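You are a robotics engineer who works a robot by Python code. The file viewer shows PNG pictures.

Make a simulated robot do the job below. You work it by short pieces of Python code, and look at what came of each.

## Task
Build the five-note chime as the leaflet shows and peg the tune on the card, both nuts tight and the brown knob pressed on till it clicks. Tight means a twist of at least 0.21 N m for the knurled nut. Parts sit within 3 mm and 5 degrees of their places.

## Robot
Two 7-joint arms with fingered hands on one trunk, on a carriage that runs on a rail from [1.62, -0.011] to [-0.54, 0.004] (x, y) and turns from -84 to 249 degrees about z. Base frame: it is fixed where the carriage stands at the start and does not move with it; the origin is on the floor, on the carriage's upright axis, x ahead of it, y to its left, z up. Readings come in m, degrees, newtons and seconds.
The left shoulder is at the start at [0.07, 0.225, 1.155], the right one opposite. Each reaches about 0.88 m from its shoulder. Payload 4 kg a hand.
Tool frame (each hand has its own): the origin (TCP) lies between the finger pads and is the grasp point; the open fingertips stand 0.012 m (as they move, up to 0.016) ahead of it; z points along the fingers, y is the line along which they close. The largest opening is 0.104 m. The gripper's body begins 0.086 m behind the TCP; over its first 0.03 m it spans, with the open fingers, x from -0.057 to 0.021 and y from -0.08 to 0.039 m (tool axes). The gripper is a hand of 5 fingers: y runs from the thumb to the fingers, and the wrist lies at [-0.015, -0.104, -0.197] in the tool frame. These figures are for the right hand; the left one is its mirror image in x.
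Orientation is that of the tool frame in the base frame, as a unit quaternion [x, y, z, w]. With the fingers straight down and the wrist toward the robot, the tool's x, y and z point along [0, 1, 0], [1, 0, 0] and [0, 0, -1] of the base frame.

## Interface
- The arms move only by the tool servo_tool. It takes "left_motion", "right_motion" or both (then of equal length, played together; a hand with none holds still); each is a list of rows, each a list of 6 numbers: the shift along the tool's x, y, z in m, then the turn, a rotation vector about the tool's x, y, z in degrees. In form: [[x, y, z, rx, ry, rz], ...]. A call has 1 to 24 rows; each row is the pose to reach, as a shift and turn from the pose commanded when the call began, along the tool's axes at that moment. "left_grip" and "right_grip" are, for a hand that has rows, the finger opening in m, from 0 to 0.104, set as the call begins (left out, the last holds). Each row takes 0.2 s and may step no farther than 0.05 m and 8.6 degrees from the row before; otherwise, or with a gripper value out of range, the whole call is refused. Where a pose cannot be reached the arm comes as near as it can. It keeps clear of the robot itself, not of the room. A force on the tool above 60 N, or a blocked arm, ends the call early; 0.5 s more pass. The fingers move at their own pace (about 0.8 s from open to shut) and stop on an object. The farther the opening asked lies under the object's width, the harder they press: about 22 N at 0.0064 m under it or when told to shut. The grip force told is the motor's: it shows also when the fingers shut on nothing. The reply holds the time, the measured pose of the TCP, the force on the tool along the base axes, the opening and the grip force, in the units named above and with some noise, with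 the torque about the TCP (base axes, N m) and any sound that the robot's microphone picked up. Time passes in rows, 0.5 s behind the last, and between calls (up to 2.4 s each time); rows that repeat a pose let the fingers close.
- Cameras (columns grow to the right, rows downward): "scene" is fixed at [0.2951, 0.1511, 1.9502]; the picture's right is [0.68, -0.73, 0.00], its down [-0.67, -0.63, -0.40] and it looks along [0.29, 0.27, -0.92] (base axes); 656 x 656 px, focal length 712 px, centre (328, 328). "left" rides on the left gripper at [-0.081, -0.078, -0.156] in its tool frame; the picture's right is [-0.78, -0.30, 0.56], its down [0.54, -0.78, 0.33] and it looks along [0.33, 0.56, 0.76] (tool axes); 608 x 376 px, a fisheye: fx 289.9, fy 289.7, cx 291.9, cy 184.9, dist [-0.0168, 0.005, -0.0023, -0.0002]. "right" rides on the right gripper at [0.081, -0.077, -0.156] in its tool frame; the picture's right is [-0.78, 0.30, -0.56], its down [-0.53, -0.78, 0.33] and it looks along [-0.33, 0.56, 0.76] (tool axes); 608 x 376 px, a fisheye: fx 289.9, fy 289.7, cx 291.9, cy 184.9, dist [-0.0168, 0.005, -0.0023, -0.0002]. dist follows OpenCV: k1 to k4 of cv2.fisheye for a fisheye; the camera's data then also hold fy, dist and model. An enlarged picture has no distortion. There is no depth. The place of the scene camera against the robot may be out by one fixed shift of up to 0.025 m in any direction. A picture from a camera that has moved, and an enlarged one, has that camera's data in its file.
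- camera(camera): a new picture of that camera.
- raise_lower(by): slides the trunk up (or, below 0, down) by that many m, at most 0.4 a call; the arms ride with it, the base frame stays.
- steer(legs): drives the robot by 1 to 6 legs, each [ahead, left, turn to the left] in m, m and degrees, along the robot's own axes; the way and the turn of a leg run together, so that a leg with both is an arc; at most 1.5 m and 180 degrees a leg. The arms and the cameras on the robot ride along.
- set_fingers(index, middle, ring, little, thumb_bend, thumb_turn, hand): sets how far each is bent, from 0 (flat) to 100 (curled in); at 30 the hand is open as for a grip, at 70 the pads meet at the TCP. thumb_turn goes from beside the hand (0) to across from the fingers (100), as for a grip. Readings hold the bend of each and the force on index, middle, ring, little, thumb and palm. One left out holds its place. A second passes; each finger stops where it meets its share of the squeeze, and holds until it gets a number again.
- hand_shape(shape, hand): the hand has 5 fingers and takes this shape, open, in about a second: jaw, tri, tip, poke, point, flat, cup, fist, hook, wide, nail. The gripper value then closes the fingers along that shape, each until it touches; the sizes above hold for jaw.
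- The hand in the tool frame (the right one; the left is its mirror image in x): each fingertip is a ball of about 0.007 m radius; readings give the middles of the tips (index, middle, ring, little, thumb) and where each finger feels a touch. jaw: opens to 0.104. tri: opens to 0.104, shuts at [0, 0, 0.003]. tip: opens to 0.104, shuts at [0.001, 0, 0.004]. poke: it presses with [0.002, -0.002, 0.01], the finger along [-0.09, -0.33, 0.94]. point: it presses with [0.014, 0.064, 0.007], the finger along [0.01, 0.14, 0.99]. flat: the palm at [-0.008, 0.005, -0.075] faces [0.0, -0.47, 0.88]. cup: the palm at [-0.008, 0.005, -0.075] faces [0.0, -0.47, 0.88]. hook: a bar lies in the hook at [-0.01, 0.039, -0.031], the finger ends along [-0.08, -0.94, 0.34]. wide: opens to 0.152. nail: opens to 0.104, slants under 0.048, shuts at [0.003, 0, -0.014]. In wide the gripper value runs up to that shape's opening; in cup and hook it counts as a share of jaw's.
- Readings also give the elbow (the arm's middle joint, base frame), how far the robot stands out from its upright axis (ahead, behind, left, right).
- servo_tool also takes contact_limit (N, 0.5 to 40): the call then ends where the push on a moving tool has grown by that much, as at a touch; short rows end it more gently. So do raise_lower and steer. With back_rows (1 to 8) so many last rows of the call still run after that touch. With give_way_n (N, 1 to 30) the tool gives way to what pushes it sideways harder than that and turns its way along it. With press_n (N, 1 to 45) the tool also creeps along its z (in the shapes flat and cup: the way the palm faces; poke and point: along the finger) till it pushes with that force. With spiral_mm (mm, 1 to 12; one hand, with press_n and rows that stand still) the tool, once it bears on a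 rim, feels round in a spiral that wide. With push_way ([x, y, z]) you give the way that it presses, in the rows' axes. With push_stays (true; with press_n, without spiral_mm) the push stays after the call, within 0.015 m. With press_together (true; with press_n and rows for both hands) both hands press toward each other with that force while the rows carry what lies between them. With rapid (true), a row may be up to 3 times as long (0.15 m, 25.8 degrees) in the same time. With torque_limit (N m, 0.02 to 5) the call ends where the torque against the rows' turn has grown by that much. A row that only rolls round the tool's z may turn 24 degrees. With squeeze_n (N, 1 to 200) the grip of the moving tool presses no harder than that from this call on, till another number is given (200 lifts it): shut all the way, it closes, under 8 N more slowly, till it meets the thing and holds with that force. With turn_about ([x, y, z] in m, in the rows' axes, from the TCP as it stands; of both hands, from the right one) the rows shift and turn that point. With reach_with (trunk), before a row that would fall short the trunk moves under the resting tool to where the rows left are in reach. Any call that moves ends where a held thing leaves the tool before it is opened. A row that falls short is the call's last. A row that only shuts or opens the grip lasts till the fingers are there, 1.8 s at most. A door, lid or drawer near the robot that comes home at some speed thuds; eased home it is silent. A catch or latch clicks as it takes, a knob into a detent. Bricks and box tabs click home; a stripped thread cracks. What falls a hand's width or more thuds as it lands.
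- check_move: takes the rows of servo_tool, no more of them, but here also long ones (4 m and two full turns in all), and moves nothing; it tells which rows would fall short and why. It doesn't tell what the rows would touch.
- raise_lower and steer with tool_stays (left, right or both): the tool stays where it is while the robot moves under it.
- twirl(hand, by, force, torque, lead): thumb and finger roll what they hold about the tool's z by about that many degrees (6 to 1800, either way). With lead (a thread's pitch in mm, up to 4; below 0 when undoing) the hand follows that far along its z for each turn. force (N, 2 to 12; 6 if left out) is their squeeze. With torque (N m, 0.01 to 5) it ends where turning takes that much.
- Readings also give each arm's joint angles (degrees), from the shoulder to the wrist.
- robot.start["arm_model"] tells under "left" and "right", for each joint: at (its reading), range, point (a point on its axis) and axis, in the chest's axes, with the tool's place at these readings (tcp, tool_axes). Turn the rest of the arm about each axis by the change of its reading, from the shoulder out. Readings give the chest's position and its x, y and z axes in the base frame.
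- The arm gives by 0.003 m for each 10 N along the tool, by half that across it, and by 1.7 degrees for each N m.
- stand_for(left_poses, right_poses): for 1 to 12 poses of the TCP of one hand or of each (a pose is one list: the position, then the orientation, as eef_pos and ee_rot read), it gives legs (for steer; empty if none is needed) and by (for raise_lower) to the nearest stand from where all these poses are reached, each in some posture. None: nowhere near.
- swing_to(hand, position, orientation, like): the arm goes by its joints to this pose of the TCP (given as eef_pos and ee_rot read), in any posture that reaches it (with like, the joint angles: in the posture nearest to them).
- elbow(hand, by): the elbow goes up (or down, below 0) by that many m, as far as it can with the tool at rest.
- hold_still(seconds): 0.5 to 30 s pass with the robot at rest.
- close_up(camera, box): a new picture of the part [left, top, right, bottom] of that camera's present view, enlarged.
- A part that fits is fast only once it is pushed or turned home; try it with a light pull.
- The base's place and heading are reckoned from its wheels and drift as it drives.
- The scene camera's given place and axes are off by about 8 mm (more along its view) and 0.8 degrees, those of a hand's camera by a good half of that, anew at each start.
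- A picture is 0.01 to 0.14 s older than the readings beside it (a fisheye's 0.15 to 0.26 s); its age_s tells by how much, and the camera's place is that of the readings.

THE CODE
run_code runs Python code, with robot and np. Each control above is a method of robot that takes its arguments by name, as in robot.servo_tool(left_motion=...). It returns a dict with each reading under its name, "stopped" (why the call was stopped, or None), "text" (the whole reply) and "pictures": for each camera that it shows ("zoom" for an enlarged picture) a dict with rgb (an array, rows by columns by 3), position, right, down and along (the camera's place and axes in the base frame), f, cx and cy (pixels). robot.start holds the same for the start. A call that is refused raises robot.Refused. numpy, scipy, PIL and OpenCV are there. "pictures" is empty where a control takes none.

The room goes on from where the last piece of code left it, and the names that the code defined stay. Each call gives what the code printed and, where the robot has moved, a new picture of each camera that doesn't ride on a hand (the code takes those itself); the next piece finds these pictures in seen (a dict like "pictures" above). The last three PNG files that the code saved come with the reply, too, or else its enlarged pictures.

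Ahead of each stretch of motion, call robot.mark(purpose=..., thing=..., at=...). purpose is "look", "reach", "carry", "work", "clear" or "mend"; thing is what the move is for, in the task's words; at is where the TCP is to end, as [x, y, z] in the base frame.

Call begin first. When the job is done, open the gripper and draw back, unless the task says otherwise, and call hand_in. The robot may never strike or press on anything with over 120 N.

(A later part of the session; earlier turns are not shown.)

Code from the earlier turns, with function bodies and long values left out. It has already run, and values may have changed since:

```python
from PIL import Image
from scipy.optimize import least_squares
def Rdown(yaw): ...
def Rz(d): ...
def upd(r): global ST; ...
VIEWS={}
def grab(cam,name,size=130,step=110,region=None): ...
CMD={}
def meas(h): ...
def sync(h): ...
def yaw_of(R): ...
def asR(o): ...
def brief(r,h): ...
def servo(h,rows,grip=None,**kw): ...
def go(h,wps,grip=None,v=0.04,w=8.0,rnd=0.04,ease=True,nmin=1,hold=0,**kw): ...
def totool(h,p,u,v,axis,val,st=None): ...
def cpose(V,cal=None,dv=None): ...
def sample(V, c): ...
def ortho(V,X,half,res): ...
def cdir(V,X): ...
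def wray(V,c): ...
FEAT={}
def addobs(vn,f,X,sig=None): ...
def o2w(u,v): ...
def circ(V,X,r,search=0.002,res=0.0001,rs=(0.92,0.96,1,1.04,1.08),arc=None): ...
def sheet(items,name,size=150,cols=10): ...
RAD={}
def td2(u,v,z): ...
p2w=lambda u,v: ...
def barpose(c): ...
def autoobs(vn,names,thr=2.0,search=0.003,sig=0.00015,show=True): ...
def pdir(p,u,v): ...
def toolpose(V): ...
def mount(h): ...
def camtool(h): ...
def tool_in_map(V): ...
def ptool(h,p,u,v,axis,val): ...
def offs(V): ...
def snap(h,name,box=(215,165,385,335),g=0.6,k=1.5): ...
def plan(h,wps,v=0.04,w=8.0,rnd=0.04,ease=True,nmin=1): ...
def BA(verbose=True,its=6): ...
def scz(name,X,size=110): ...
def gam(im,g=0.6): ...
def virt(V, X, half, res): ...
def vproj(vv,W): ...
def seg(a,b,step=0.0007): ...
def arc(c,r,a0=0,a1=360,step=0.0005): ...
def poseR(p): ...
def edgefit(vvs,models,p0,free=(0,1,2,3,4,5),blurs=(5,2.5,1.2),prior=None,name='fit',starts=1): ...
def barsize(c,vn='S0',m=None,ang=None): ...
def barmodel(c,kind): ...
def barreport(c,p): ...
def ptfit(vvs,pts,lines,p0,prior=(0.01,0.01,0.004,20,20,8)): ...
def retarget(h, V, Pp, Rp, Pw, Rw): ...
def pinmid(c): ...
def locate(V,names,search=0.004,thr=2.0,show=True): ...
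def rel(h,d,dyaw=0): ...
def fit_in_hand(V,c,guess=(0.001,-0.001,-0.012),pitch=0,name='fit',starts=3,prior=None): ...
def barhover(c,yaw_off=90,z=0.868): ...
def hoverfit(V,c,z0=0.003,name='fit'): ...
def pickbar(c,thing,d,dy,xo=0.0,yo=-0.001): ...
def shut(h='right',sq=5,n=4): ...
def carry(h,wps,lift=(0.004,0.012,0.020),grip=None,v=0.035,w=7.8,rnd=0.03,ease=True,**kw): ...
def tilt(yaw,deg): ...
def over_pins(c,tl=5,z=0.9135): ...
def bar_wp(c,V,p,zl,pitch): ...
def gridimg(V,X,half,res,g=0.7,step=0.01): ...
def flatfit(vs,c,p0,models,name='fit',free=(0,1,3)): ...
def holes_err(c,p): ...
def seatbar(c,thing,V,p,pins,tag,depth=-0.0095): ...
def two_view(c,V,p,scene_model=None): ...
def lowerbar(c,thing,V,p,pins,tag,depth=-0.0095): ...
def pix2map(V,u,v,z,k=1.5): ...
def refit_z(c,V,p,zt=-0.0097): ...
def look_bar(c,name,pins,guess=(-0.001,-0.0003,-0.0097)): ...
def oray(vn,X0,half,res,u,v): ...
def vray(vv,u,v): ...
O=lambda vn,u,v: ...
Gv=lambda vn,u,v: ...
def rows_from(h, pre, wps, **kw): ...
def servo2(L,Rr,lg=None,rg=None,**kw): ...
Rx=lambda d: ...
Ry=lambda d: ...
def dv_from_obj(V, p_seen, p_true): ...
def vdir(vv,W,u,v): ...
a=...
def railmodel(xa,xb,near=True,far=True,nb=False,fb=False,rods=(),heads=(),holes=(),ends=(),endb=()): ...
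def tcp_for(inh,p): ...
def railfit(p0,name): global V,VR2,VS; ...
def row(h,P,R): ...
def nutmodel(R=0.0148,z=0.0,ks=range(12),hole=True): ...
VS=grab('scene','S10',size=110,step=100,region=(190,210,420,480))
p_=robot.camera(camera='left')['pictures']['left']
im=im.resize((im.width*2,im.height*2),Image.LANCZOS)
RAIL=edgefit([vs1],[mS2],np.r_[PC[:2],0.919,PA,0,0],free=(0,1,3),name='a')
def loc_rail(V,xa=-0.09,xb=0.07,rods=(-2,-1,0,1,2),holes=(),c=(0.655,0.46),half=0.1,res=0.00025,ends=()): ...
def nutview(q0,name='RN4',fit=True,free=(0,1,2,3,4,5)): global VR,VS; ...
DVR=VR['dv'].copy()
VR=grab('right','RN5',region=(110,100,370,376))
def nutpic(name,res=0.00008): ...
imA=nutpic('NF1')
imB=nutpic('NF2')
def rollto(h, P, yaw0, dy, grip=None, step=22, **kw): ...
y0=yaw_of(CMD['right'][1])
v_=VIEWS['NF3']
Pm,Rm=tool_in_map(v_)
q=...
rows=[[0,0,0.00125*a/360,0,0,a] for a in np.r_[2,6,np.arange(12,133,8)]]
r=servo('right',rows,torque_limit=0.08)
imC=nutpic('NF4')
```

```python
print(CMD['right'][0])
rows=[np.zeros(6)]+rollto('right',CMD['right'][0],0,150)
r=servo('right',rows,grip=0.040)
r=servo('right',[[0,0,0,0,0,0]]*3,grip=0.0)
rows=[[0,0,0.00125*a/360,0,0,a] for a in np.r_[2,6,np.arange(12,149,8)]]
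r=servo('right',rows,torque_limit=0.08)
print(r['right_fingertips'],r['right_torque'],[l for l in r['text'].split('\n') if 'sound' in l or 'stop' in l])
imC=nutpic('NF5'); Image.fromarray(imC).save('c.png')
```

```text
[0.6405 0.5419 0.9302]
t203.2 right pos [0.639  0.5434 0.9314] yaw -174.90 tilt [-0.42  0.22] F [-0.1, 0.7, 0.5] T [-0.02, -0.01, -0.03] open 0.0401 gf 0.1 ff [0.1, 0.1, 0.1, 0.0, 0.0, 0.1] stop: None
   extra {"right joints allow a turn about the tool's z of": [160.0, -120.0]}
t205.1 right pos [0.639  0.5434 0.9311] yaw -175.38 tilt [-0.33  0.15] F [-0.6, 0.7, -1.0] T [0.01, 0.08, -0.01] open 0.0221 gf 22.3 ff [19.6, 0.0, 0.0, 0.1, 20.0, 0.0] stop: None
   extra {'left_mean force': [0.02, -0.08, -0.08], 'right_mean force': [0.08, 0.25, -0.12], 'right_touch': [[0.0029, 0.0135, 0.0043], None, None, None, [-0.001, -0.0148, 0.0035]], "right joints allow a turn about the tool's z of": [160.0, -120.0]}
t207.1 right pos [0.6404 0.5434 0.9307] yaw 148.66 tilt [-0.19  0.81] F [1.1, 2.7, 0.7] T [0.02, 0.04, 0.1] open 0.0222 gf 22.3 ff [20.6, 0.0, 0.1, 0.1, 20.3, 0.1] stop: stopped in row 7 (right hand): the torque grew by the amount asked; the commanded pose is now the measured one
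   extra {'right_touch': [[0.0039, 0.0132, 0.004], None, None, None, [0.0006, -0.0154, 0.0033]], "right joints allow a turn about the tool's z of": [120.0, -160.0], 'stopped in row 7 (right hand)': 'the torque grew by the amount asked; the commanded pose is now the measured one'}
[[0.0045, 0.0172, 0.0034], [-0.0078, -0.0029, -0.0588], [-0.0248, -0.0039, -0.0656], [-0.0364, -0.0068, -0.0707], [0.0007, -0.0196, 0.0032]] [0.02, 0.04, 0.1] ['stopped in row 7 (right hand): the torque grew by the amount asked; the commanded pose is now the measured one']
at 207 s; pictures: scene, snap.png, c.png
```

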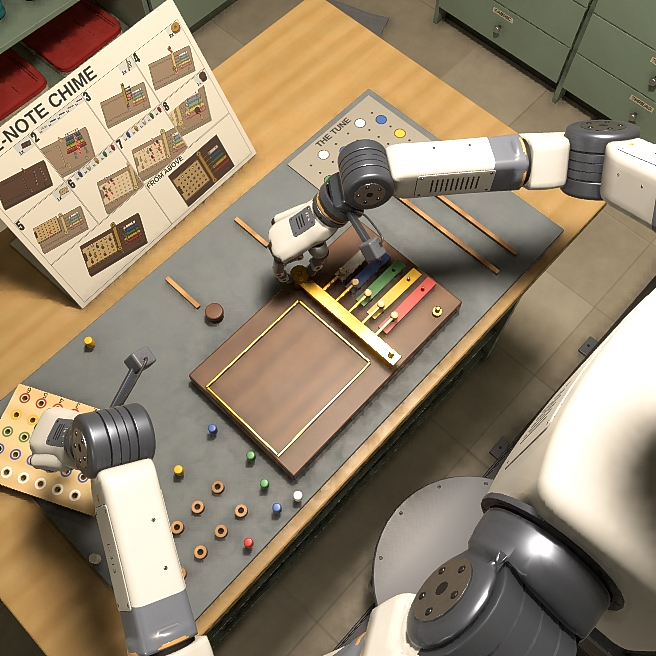

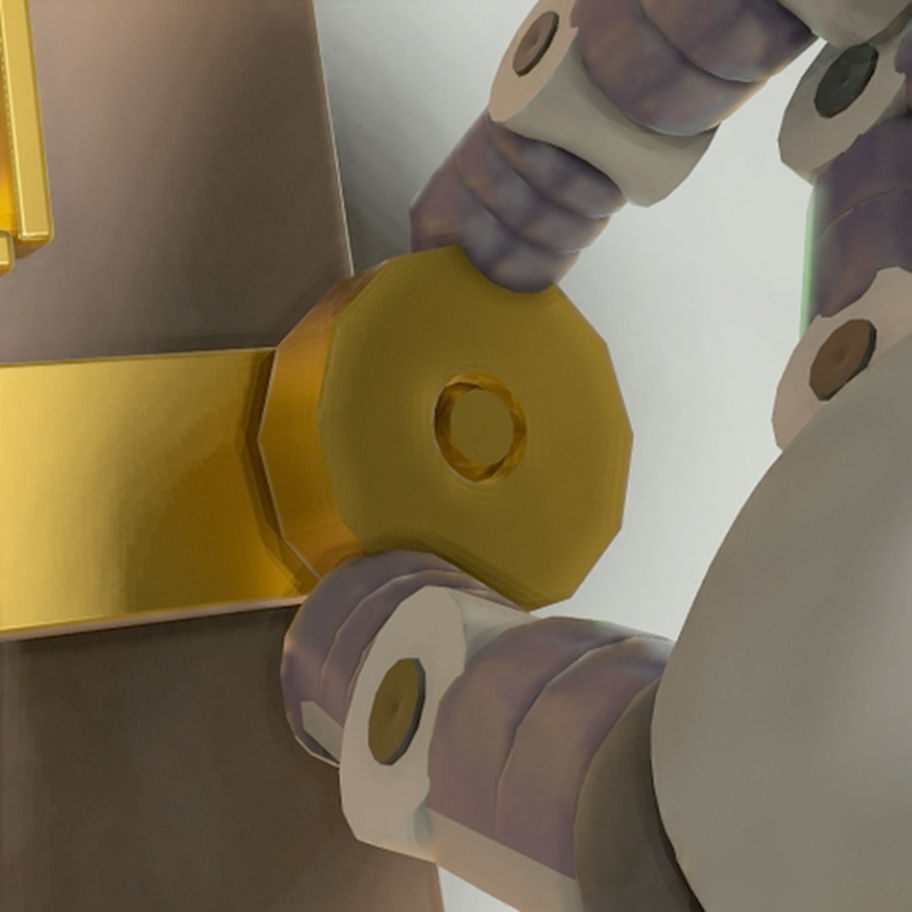

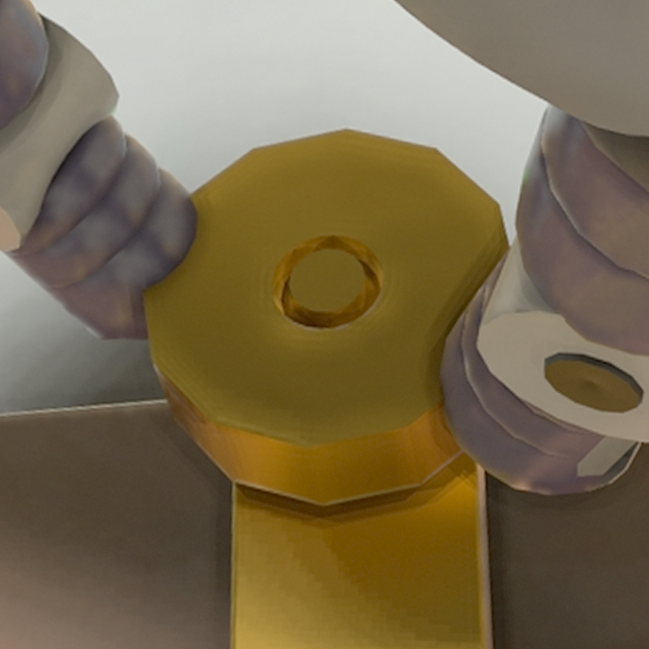

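```python
rows=[[0,0,0,0,0,a] for a in np.arange(1,25)*3.0-1]
r=servo('right',rows,torque_limit=0.17)
print(r['right_fingertips'],r['right_torque'],[l for l in r['text'].split('\n') if 'sound' in l or 'stop' in l or 'hear' in l])
imC=nutpic('NF6'); Image.fromarray(imC).save('c.png')
for k in range(6):
    rr=robot.camera(camera='right'); print(rr.get('right_torque'),rr.get('time'))
```

```text
t211.3 right pos [0.6406 0.543  0.9308] yaw 121.10 tilt [-0.17  1.02] F [1.5, 1.7, -0.5] T [0.0, 0.05, 0.22] open 0.0216 gf 22.4 ff [21.1, 0.0, 0.1, 0.0, 20.8, 0.0] stop: stopped in row 11 (right hand): the torque grew by the amount asked; the commanded pose is now the measured one
   extra {'right_touch': [[0.0037, 0.0132, 0.0038], None, None, None, [0.0054, -0.015, 0.003]], "right joints allow a turn about the tool's z of": [100.0, -180.0], 'stopped in row 11 (right hand)': 'the torque grew by the amount asked; the commanded pose is now the measured one'}
[[0.004, 0.0163, 0.0041], [-0.0078, -0.0029, -0.0588], [-0.0248, -0.0039, -0.0656], [-0.0364, -0.0068, -0.0707], [0.0041, -0.0204, 0.003]] [0.0, 0.05, 0.22] ['stopped in row 11 (right hand): the torque grew by the amount asked; the commanded pose is now the measured one']
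None None
None None
None None
None None
None None
None None
at 211 s; pictures: scene, snap.png, c.png
```

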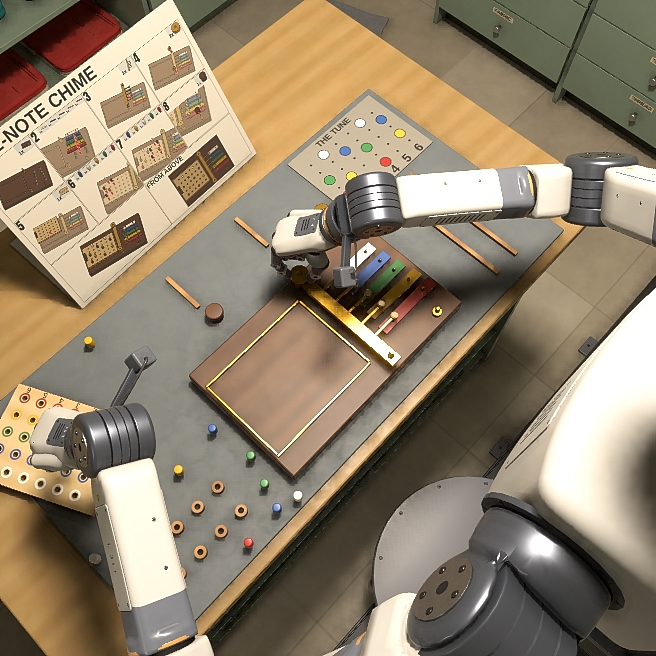

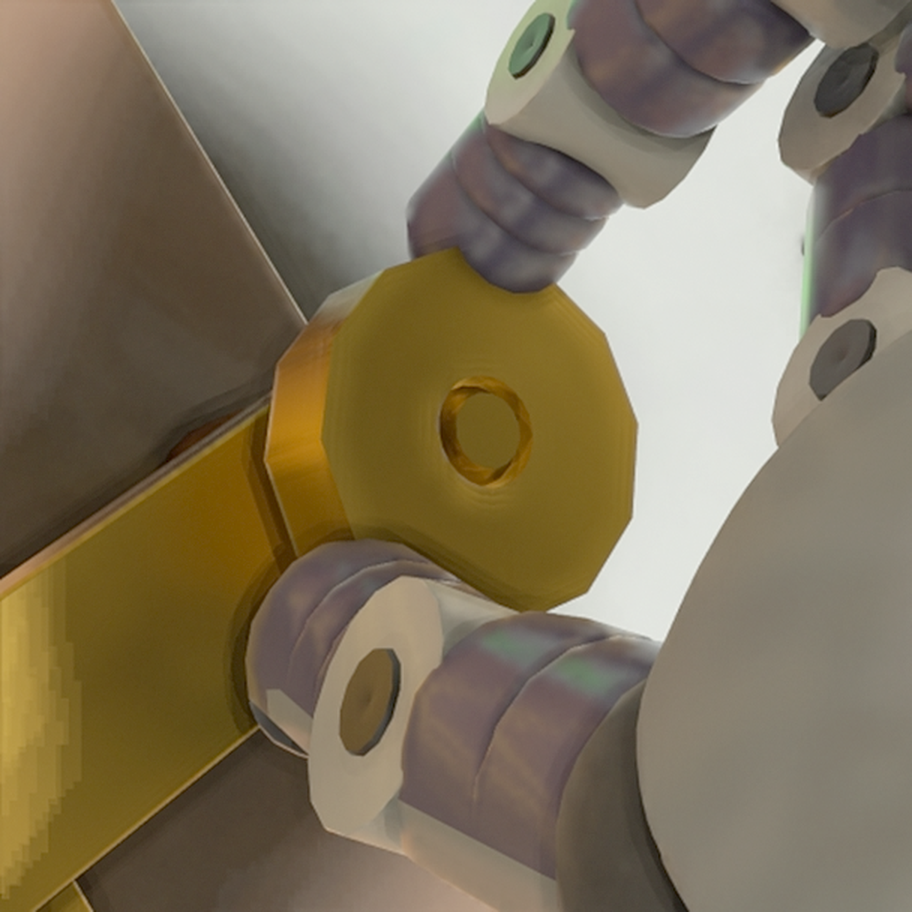

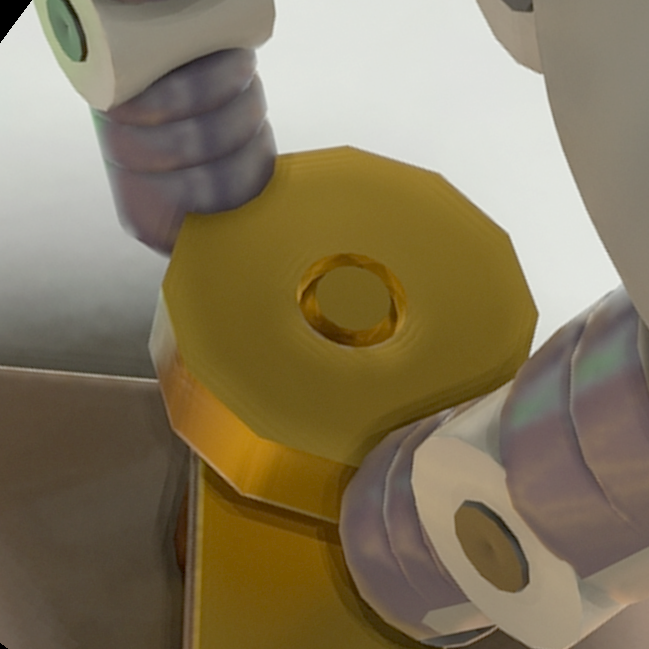

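```python
rows=[[0,0,0,0,0,a] for a in np.arange(1,10)*1.8]
r=servo('right',rows,torque_limit=0.085)
print(r['right_fingertips'],r['right_torque'],[l for l in r['text'].split('\n') if 'sound' in l or 'stop' in l or 'hear' in l])
imC=nutpic('NF7'); Image.fromarray(imC).save('c.png')
def nutang(name,a0,c=(0.6405,0.543,0.9325)):
    v_=VIEWS[name]
    return edgefit([virt(v_,np.array(c)-[0,0,0.002],0.025,0.0001)],[nutmodel(0.0151,hole=False)],np.r_[c,a0,0,0],free=(0,1,3),blurs=(10,5,2,1.2),starts=5,name='d')[3]%30
print([nutang(n,a) for n,a in (('NF4',6),('NF5',10),('NF6',20),('NF7',12))])
```

```text
t213.1 right pos [0.6363 0.548  0.931 ] yaw 111.42 tilt [-0.03  1.39] F [-3.2, 4.9, -0.1] T [0.0, 0.02, 0.02] open 0.0072 gf 21.7 ff [0.1, 0.0, 0.1, 0.0, 0.0, 0.0] stop: stopped in row 7 (right hand): the held thing left the tool; the commanded pose is now the measured one
   extra {"right joints allow a turn about the tool's z of": [90.0, -190.0], 'stopped in row 7 (right hand)': 'the held thing left the tool; the commanded pose is now the measured one'}
[[0.0014, 0.0049, 0.0015], [-0.0078, -0.0029, -0.0588], [-0.0248, -0.0039, -0.0656], [-0.0364, -0.0068, -0.0707], [0.0105, 0.0063, -0.0045]] [0.0, 0.02, 0.02] ['stopped in row 7 (right hand): the held thing left the tool; the commanded pose is now the measured one']
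fit [0.6406 0.5427 0.9325] [4.18 0.   0.  ] score 4.43
fit [0.6407 0.5432 0.9325] [8.9 0.  0. ] score 4.12
fit [0.6412 0.5418 0.9325] [16.33  0.    0.  ] score 4.93
fit [0.6403 0.5477 0.9325] [1.84 0.   0.  ] score 2.11
[np.float64(4.179977365623785), np.float64(8.902074453128945), np.float64(16.331864844613566), np.float64(1.8413373966128248)]
at 213 s; pictures: scene, snap.png, c.png, d.png
```

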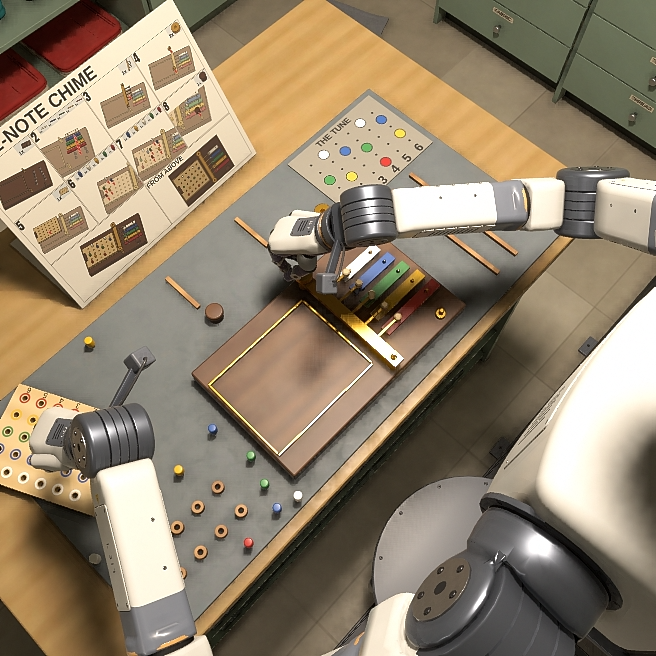

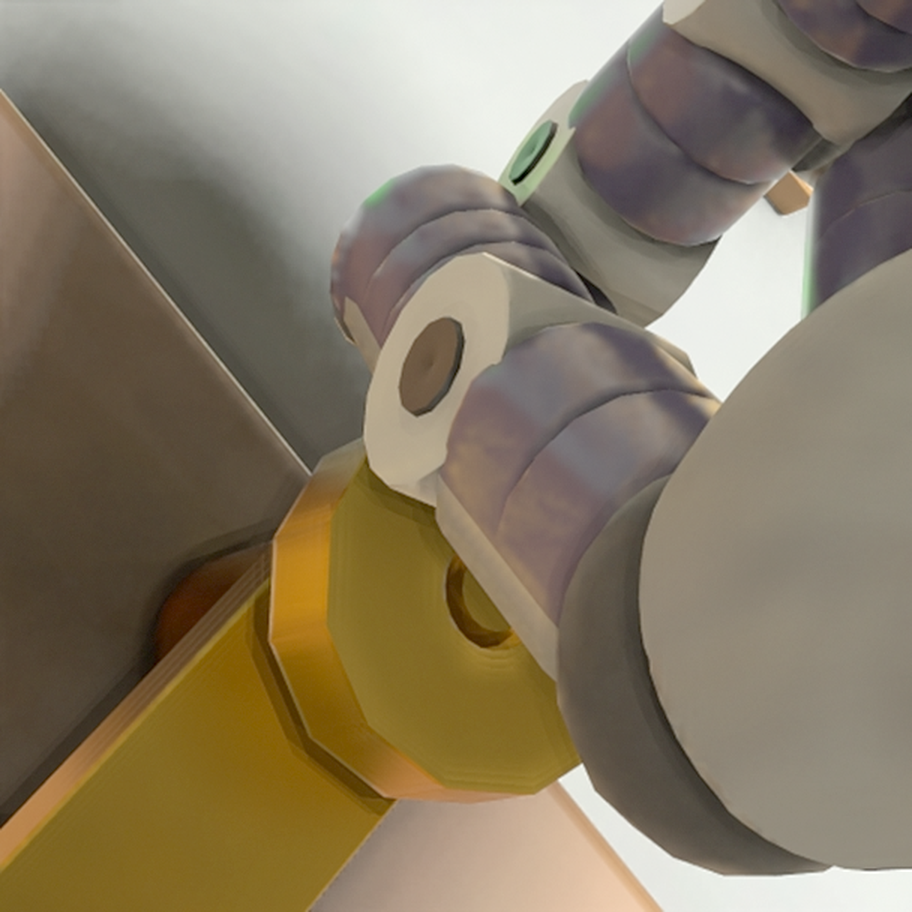

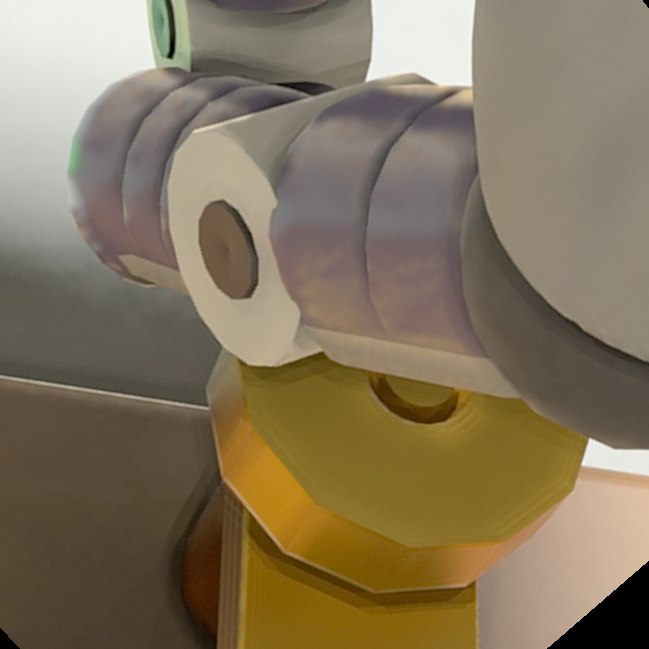

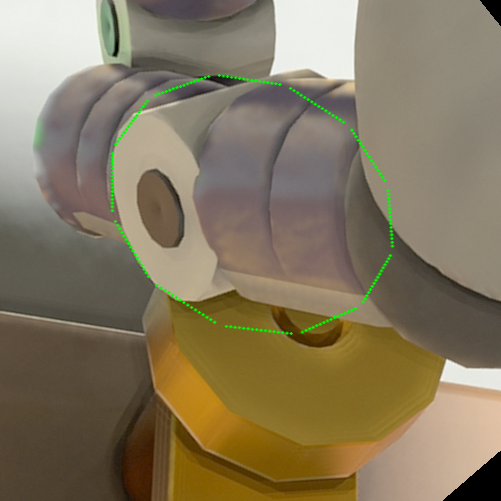

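```python
robot.mark(purpose='mend',thing='knurled nut',at=[0.637,0.548,0.965])
rows=[[0,0.0012,-0.001,0,0,0],[0,0.002,-0.005,0,0,0],[0,0.002,-0.013,0,0,6],[0,0.001,-0.022,0,0,0],[0,0,-0.028,0,0,0],[0,0,-0.03,0,0,0]]
rows=[[0,0.0012,-0.001,0,0,0],[0,0.002,-0.005,0,0,0],[0,0.002,-0.013,0,0,-3],[0,0.001,-0.021,0,0,-14],[0,0,-0.026,0,0,-30],[0,0,-0.028,0,0,-40],[0,0,-0.028,0,0,-43]]
r=servo('right',rows)
r=upd(robot.hand_shape(shape='tri',hand='right')); print(r['right_fingertips'])
VS=grab('scene','S11',size=110,step=100,region=(190,210,470,480)); VS['dv']=VIEWS['S6']['dv']
VR=grab('right','RN8',region=(0,0,350,376))
p_=VR['full']; im=Image.fromarray(gam(p_['rgb'])); im=im.resize((im.width*2,im.height*2),Image.LANCZOS); im.save('right.png')
a=ortho(VS,[0.61,0.445,0.903],(0.22,0.135),0.0003)[0]; Image.fromarray(gam(a)).save('a.png')
```

```text
Traceback (most recent call last):
  File "code115", line 4, in <module>
    r=servo('right',rows)
  File "code13", line 49, in servo
    r=upd(robot.servo_tool(**a,**kw))
          ~~~~~~~~~~~~~~~~^^^^^^^^^^
Refused: row 4 steps farther than a row can; nothing moved
at 213 s; pictures: scene
```

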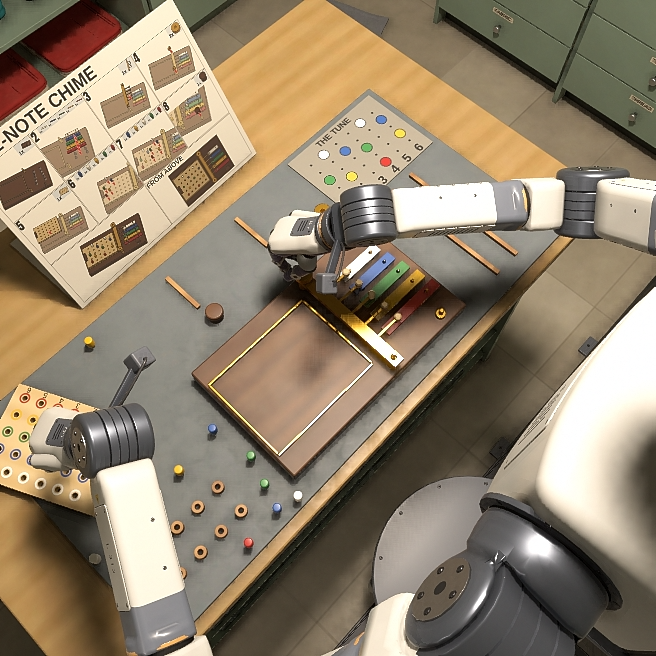

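```python
rows=[[0,0.0012,-0.001,0,0,0],[0,0.002,-0.005,0,0,0],[0,0.002,-0.013,0,0,-3],[0,0.001,-0.020,0,0,-10],[0,0,-0.025,0,0,-18],[0,-0.003,-0.028,0,0,-26],[0.001,-0.006,-0.028,0,0,-34],[0.002,-0.008,-0.028,0,0,-40],[0.002,-0.008,-0.028,0,0,-42]]
r=servo('right',rows)
r=upd(robot.hand_shape(shape='tri',hand='right')); print(r['right_fingertips'])
VS=grab('scene','S11',size=110,step=100,region=(190,210,470,480)); VS['dv']=VIEWS['S6']['dv']
VR=grab('right','RN8',region=(0,0,350,376))
p_=VR['full']; im=Image.fromarray(gam(p_['rgb'])); im=im.resize((im.width*2,im.height*2),Image.LANCZOS); im.save('right.png')
a=ortho(VS,[0.61,0.445,0.903],(0.22,0.135),0.0003)[0]; Image.fromarray(gam(a)).save('a.png')
```

```text
t215.7 right pos [0.6369 0.5379 0.9594] yaw 153.34 tilt [0.3  1.26] F [0.1, -0.1, -0.4] T [-0.04, 0.02, -0.02] open 0.0 gf 21.3 ff [0.0, 0.1, 0.0, 0.1, 0.1, 0.1] stop: None
   extra {"right joints allow a turn about the tool's z of": [120.0, -160.0]}
[[0.0081, 0.0551, 0.0051], [-0.0087, 0.0564, 0.004], [-0.0254, -0.0067, -0.0575], [-0.0355, -0.0087, -0.064], [0.0005, -0.0525, 0.0042]]
S11 9 tiles 9.3s [0.2951 0.1511 1.9502]
RN8 12 tiles 18.1s [0.6758 0.4301 1.1138]
at 217 s; pictures: scene, right.png, a.png
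```

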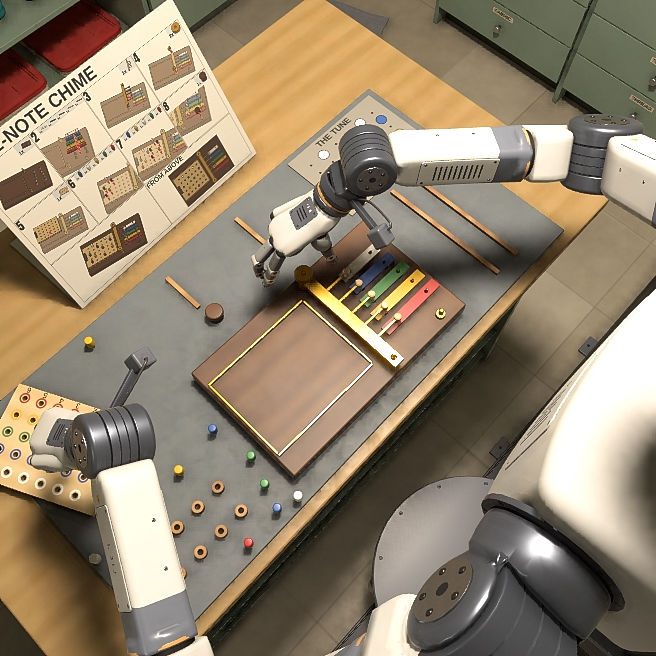

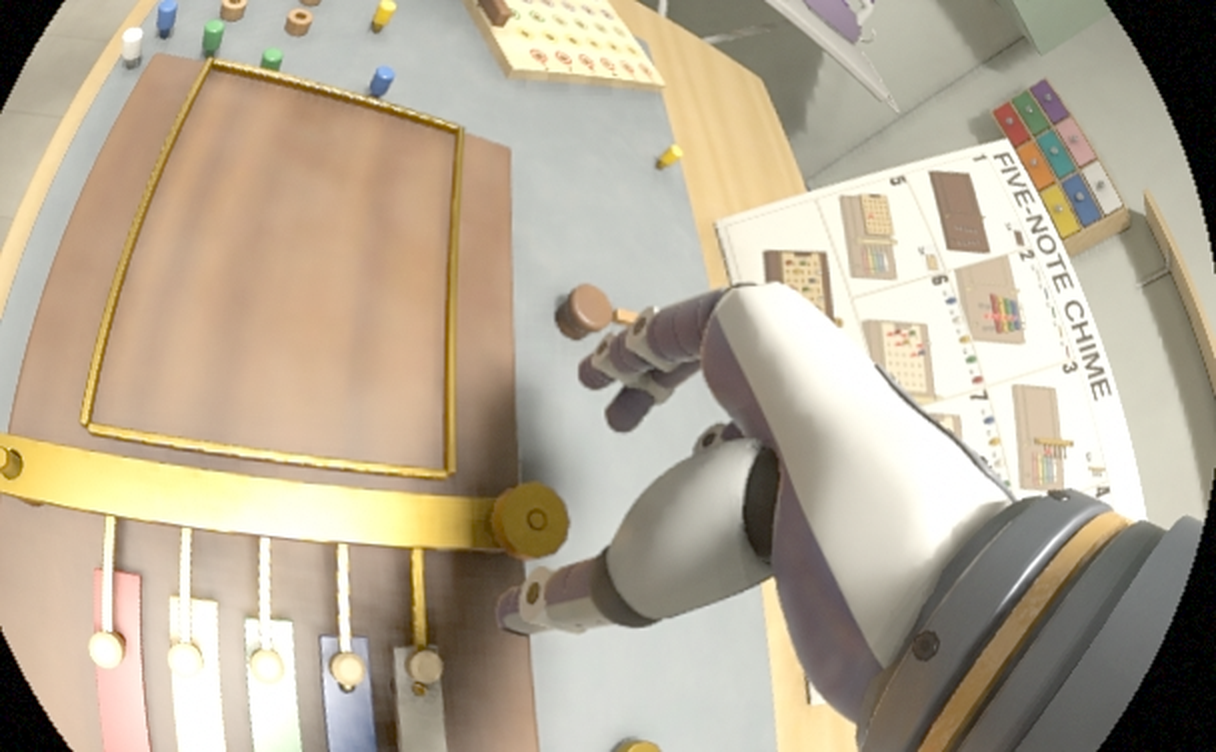

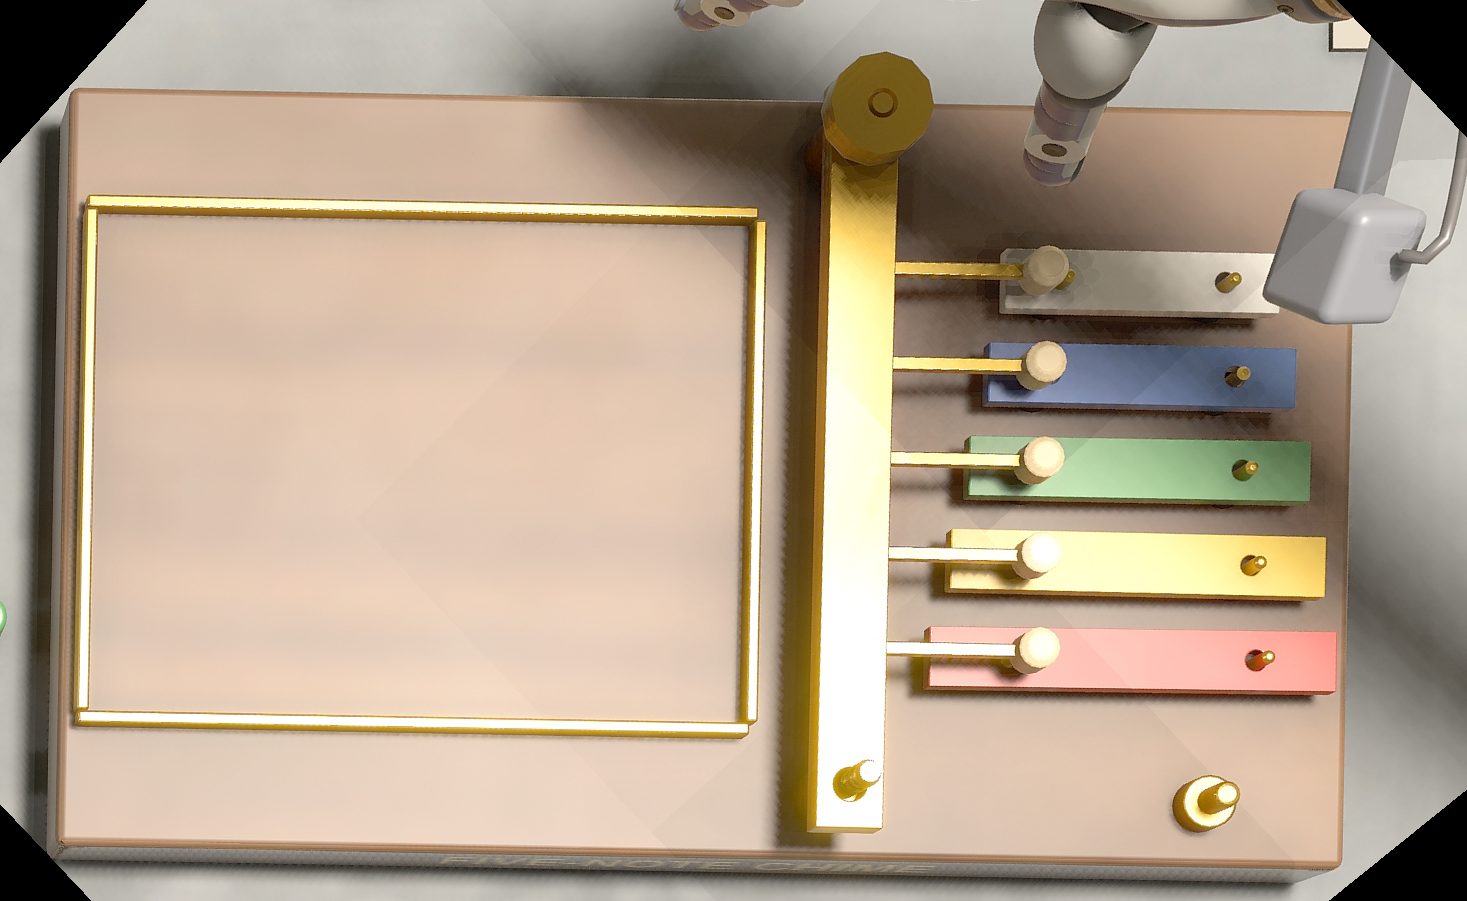

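```python
BASEF=[k for k in FEAT if k.startswith(('pin','gr','post','kpin','fN','fS'))]
def update_base(VS,names=('postN','kpin','pinrR','pinyR','pingR','pinbR','pinwR','postF'),guess=(0,0),search=0.003,apply=True):
    global RAIL
    A=[];B=[];items=[]
    for f in names:
        o=circ(VS,FEAT[f]+np.r_[guess,0],RAD[f],search=search,res=0.00008,rs=(0.95,1,1.05))
        if o is None: continue
        items.append(('%s %.1f'%(f,o['score']),o['vis']))
        if o['score']>1.8: A.append(FEAT[f][:2]);B.append(o['X'][:2])
    sheet(items,'sh',size=140)
    A=np.array(A);B=np.array(B); c=A.mean(0)
    def f_(x):
        R=Rz(x[2])[:2,:2]; return (((A-c)@R.T+c+x[:2]*0.001-B)*1000).ravel()
    s=least_squares(f_,[0,0,0],loss='cauchy',f_scale=0.2); s=least_squares(f_,np.r_[np.median(B-A,0)*1000,0],loss='soft_l1',f_scale=0.2)
    print('base moved',np.round(s.x,2),'res',np.round(s.fun,2))
    if apply:
        R=Rz(s.x[2])[:2,:2]
        for k in BASEF: FEAT[k]=np.r_[R@(FEAT[k][:2]-c)+c+s.x[:2]*0.001,FEAT[k][2]]
        RAIL=RAIL.copy(); RAIL[:2]=R@(RAIL[:2]-c)+c+s.x[:2]*0.001; RAIL[3]+=s.x[2]
update_base(VS,guess=(0.002,-0.007),search=0.004,apply=False)
```

```text
base moved [ 2.64 -6.18 -1.04] res [ 0.    0.01  0.03  0.01 -0.01  0.07 -0.03 -0.04 -0.04 -0.07 -0.05 -0.   -0.02  0.11  0.15 -0.09]
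at 217 s; pictures: sh.png
```

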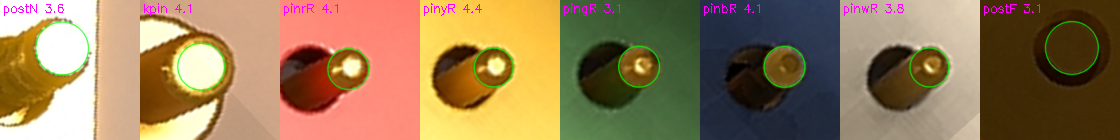

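```python
update_base(VS,guess=(0.002,-0.007),search=0.004,apply=True)
print(FEAT['postF'],FEAT['postN'],RAIL)
loc_rail(VR)
Pm,Rm=tool_in_map(VR); print(Pm,CMD['right'][0],Rm[:,2])
q0=np.r_[FEAT['postF'],10,0,0]
vvs=[virt(v_,q0[:3],0.022,0.0001) for v_ in (VR,VS)]
qn=edgefit(vvs,[nutmodel(0.0151,hole=False)]*2,q0,free=(0,1,2,3),blurs=(8,4,2,1.2),name='c',starts=5)
```

```text
base moved [ 2.64 -6.18 -1.04] res [ 0.    0.01  0.03  0.01 -0.01  0.07 -0.03 -0.04 -0.04 -0.07 -0.05 -0.   -0.02  0.11  0.15 -0.09]
[0.6445 0.5377 0.9322] [0.6407 0.3429 0.932 ] [  0.6421   0.4392   0.919  -91.1193   0.       0.    ]
fit [0.6447 0.4393 0.9195] [-91.31   0.     0.  ] score 7.52
dv [-2.5  0.1 -0.5] [-0.   -0.    0.19]
[0.6374 0.5379 0.9593] [0.638  0.5398 0.959 ] [-0.0227  0.0027 -0.9997]
fit [0.644  0.5373 0.9324] [10.85  0.    0.  ] score 3.79
at 217 s; pictures: sh.png, b.png, c.png
```

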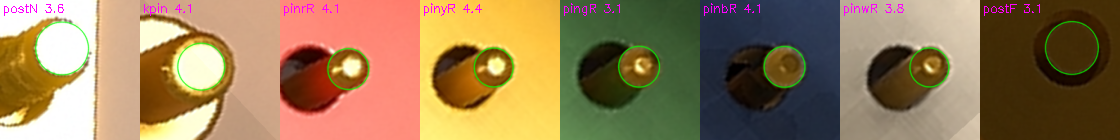

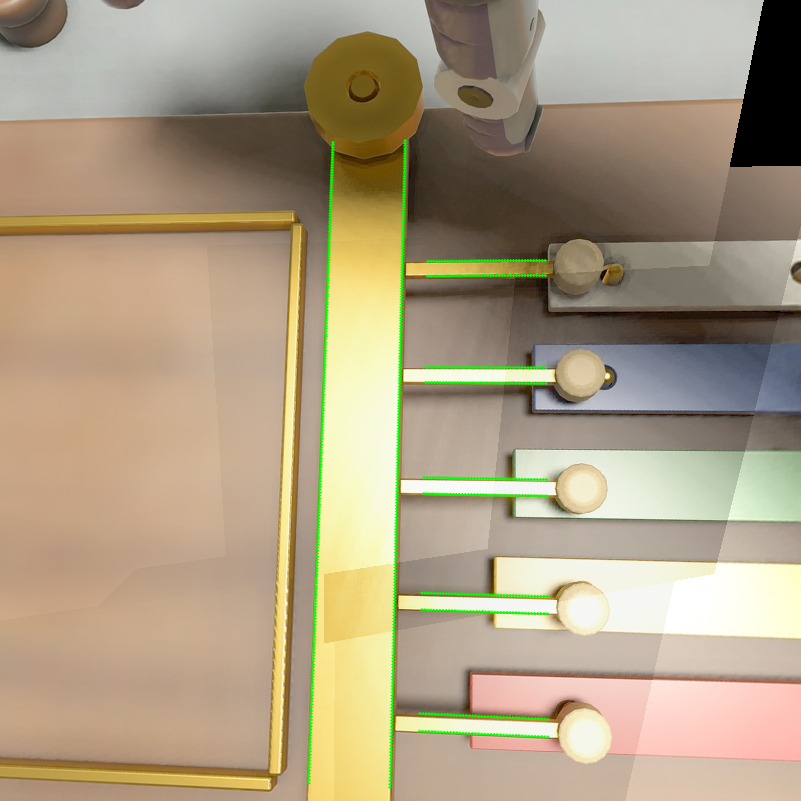

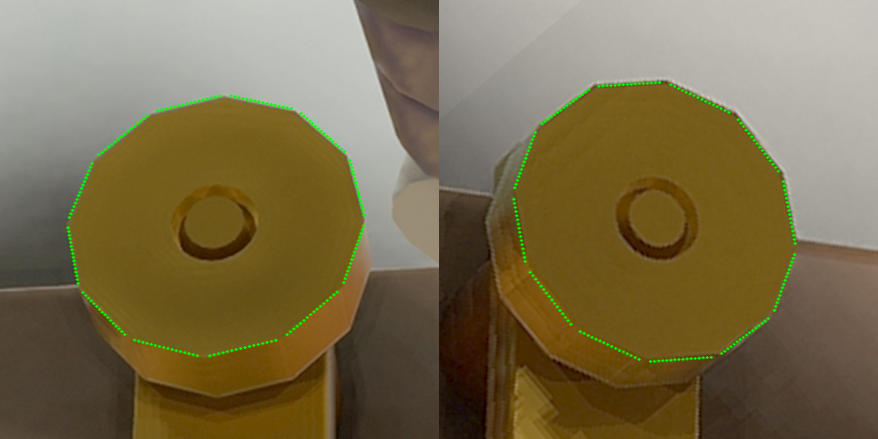

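```python
def tool_to(h,V,Pw,Rw):
    P,R=tool_in_map(V); return retarget(h,V,P,R,np.array(Pw,float),asR(Rw))
Rw=Rdown(160.9); Pw=np.array([0.6443,0.5375,0.9322])-Rw@np.array([0,0.0015,0])
Pa,Ra=tool_to('right',VR,Pw,Rw); print(Pa)
robot.mark(purpose='reach',thing='knurled nut',at=[float(x) for x in Pa])
r=go('right',[(Pa+np.array([0,0,0.014]),Ra),(Pa,Ra)],grip=0.042,v=0.009,w=4,rnd=0.01)
print(r['right_fingertips'])
def nut_in_tool(name,a0,f='postF',z=None):
    v_=snap('right',name,[235,195,335,295]); v_['dv']=DVR; Pm,Rm=tool_in_map(v_)
    c=FEAT[f].copy(); c[2]=z or 0.9324
    q=edgefit([virt(v_,c-[0,0,0.002],0.025,0.0001)],[nutmodel(0.0151,hole=False)],np.r_[c,a0,0,0],free=(0,1,3),blurs=(10,5,2,1.2),starts=4,name='c')
    print('nut in tool',Rm.T@(q[:3]-Pm),'yaw',yaw_of(Rm)); return q
DVR=VR['dv'].copy()
q=nut_in_tool('NF8',10.9)
```

```text
[0.6463 0.5388 0.9318]
t218.4 right pos [0.6459 0.5362 0.9321] yaw 160.78 tilt [-0.07  0.09] F [-1.2, 0.8, 0.4] T [-0.01, 0.01, 0.01] open 0.0413 gf 0.1 ff [0.0, 0.0, 0.1, 0.1, 0.1, 0.0] stop: None
   extra {"right joints allow a turn about the tool's z of": [130.0, -150.0]}
[[0.01, 0.0277, 0.0042], [-0.0089, 0.0278, 0.0042], [-0.0256, -0.007, -0.0547], [-0.0359, -0.0086, -0.0617], [0.0002, -0.0284, 0.003]]
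fit [0.6432 0.5373 0.9324] [11.36  0.    0.  ] score 4.24
nut in tool [ 0.0007  0.0011 -0.0007] yaw 160.97138507344116
at 218 s; pictures: scene, snap.png, c.png
```

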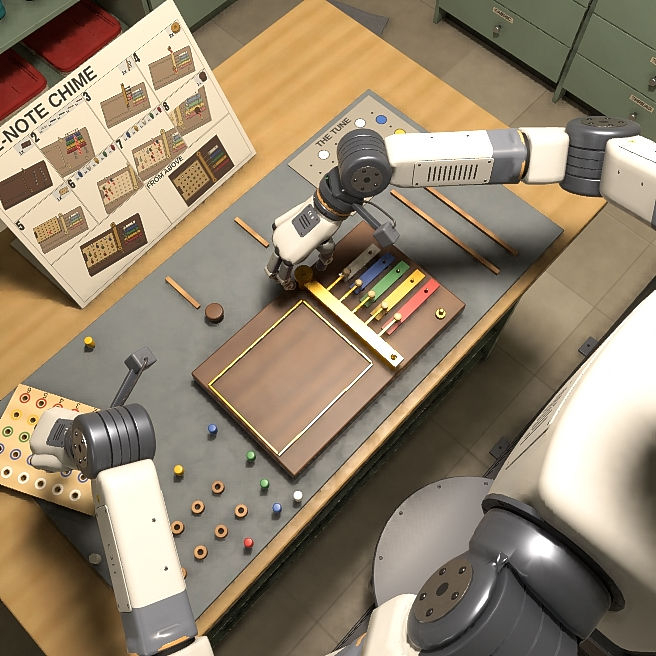

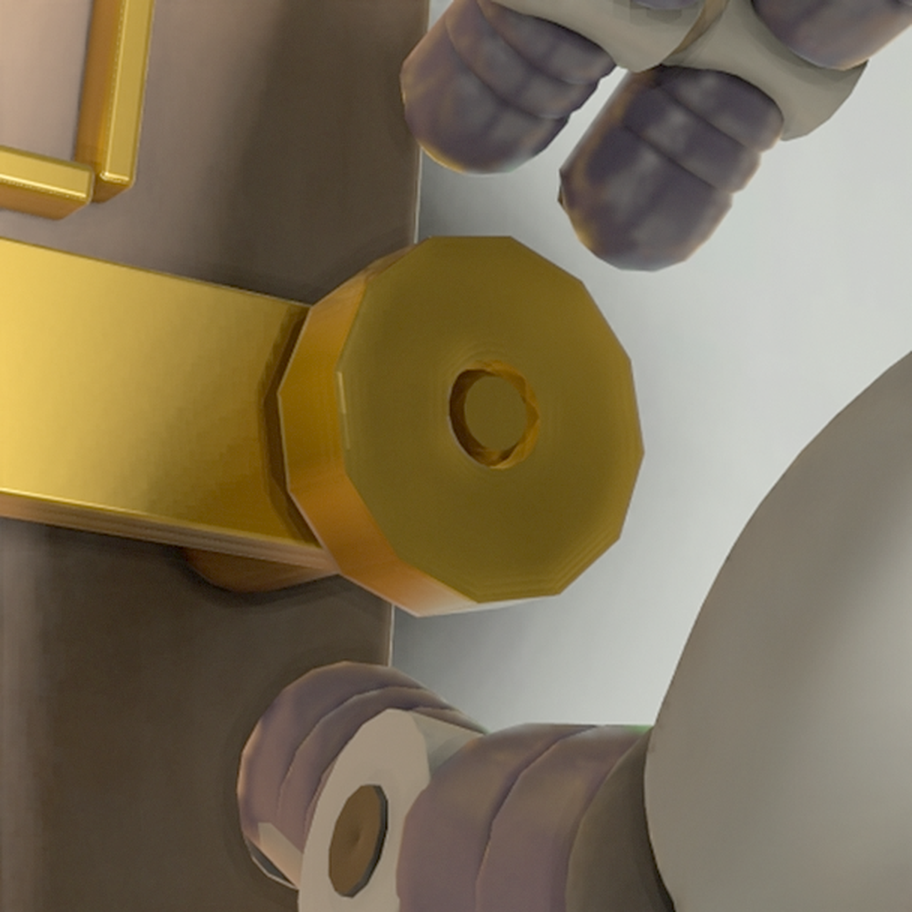

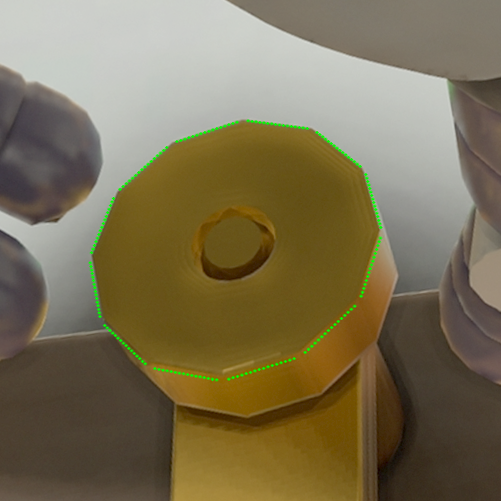

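```python
robot.mark(purpose='work',thing='knurled nut',at=[float(x) for x in Pa])
r=servo('right',[[0.0003,0,0,0,0,0]]*4,grip=0.0)
print(r['right_fingertips'])
rows=[[0,0,0,0,0,a] for a in np.r_[1.5,4,7,10,12.5,15,17,19,21,23]]
r=servo('right',rows,torque_limit=0.29)
print(r['right_fingertips'],r['right_torque'],[l for l in r['text'].split('\n') if 'sound' in l or 'stop' in l or 'hear' in l])
q=nut_in_tool('NF9',5)
```

```text
t220.7 right pos [0.6462 0.5347 0.9314] yaw 160.78 tilt [-0.07  0.09] F [-0.4, -2.1, 0.1] T [-0.02, 0.04, 0.08] open 0.0214 gf 22.0 ff [11.9, 11.4, 0.0, 0.0, 20.0, 0.1] stop: None
   extra {'left_mean force': [0.03, -0.26, -0.22], 'right_mean force': [-0.54, -0.82, -0.02], 'right_touch': [[0.0056, 0.0154, 0.0039], [-0.0066, 0.0163, 0.0035], None, None, [-0.0001, -0.0111, 0.0023]], "right joints allow a turn about the tool's z of": [130.0, -150.0]}
[[0.0084, 0.0176, 0.0038], [-0.0095, 0.0204, 0.0035], [-0.0248, -0.0059, -0.065], [-0.0355, -0.0064, -0.0693], [-0.0001, -0.0154, 0.002]]
t223.9 right pos [0.6454 0.5357 0.9327] yaw 138.41 tilt [0.01 0.26] F [-4.9, -2.0, -0.2] T [0.01, 0.04, 0.15] open 0.0208 gf 21.8 ff [10.2, 10.9, 0.0, 0.0, 16.9, 0.0] stop: None
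   extra {'right_touch': [[0.0074, 0.0127, 0.0035], [-0.0068, 0.0152, 0.0037], None, None, [0.0062, -0.0093, 0.0023]], "right joints allow a turn about the tool's z of": [110.0, -170.0]}
[[0.0089, 0.0167, 0.0023], [-0.0086, 0.0187, 0.0037], [-0.0254, -0.0037, -0.0658], [-0.037, -0.0055, -0.0697], [0.0081, -0.014, 0.0019]] [0.01, 0.04, 0.15] []
fit [0.6429 0.5369 0.9324] [7.12 0.   0.  ] score 2.91
nut in tool [-0.001   0.0017 -0.0007] yaw 138.69639810255802
at 224 s; pictures: scene, snap.png, c.png
```

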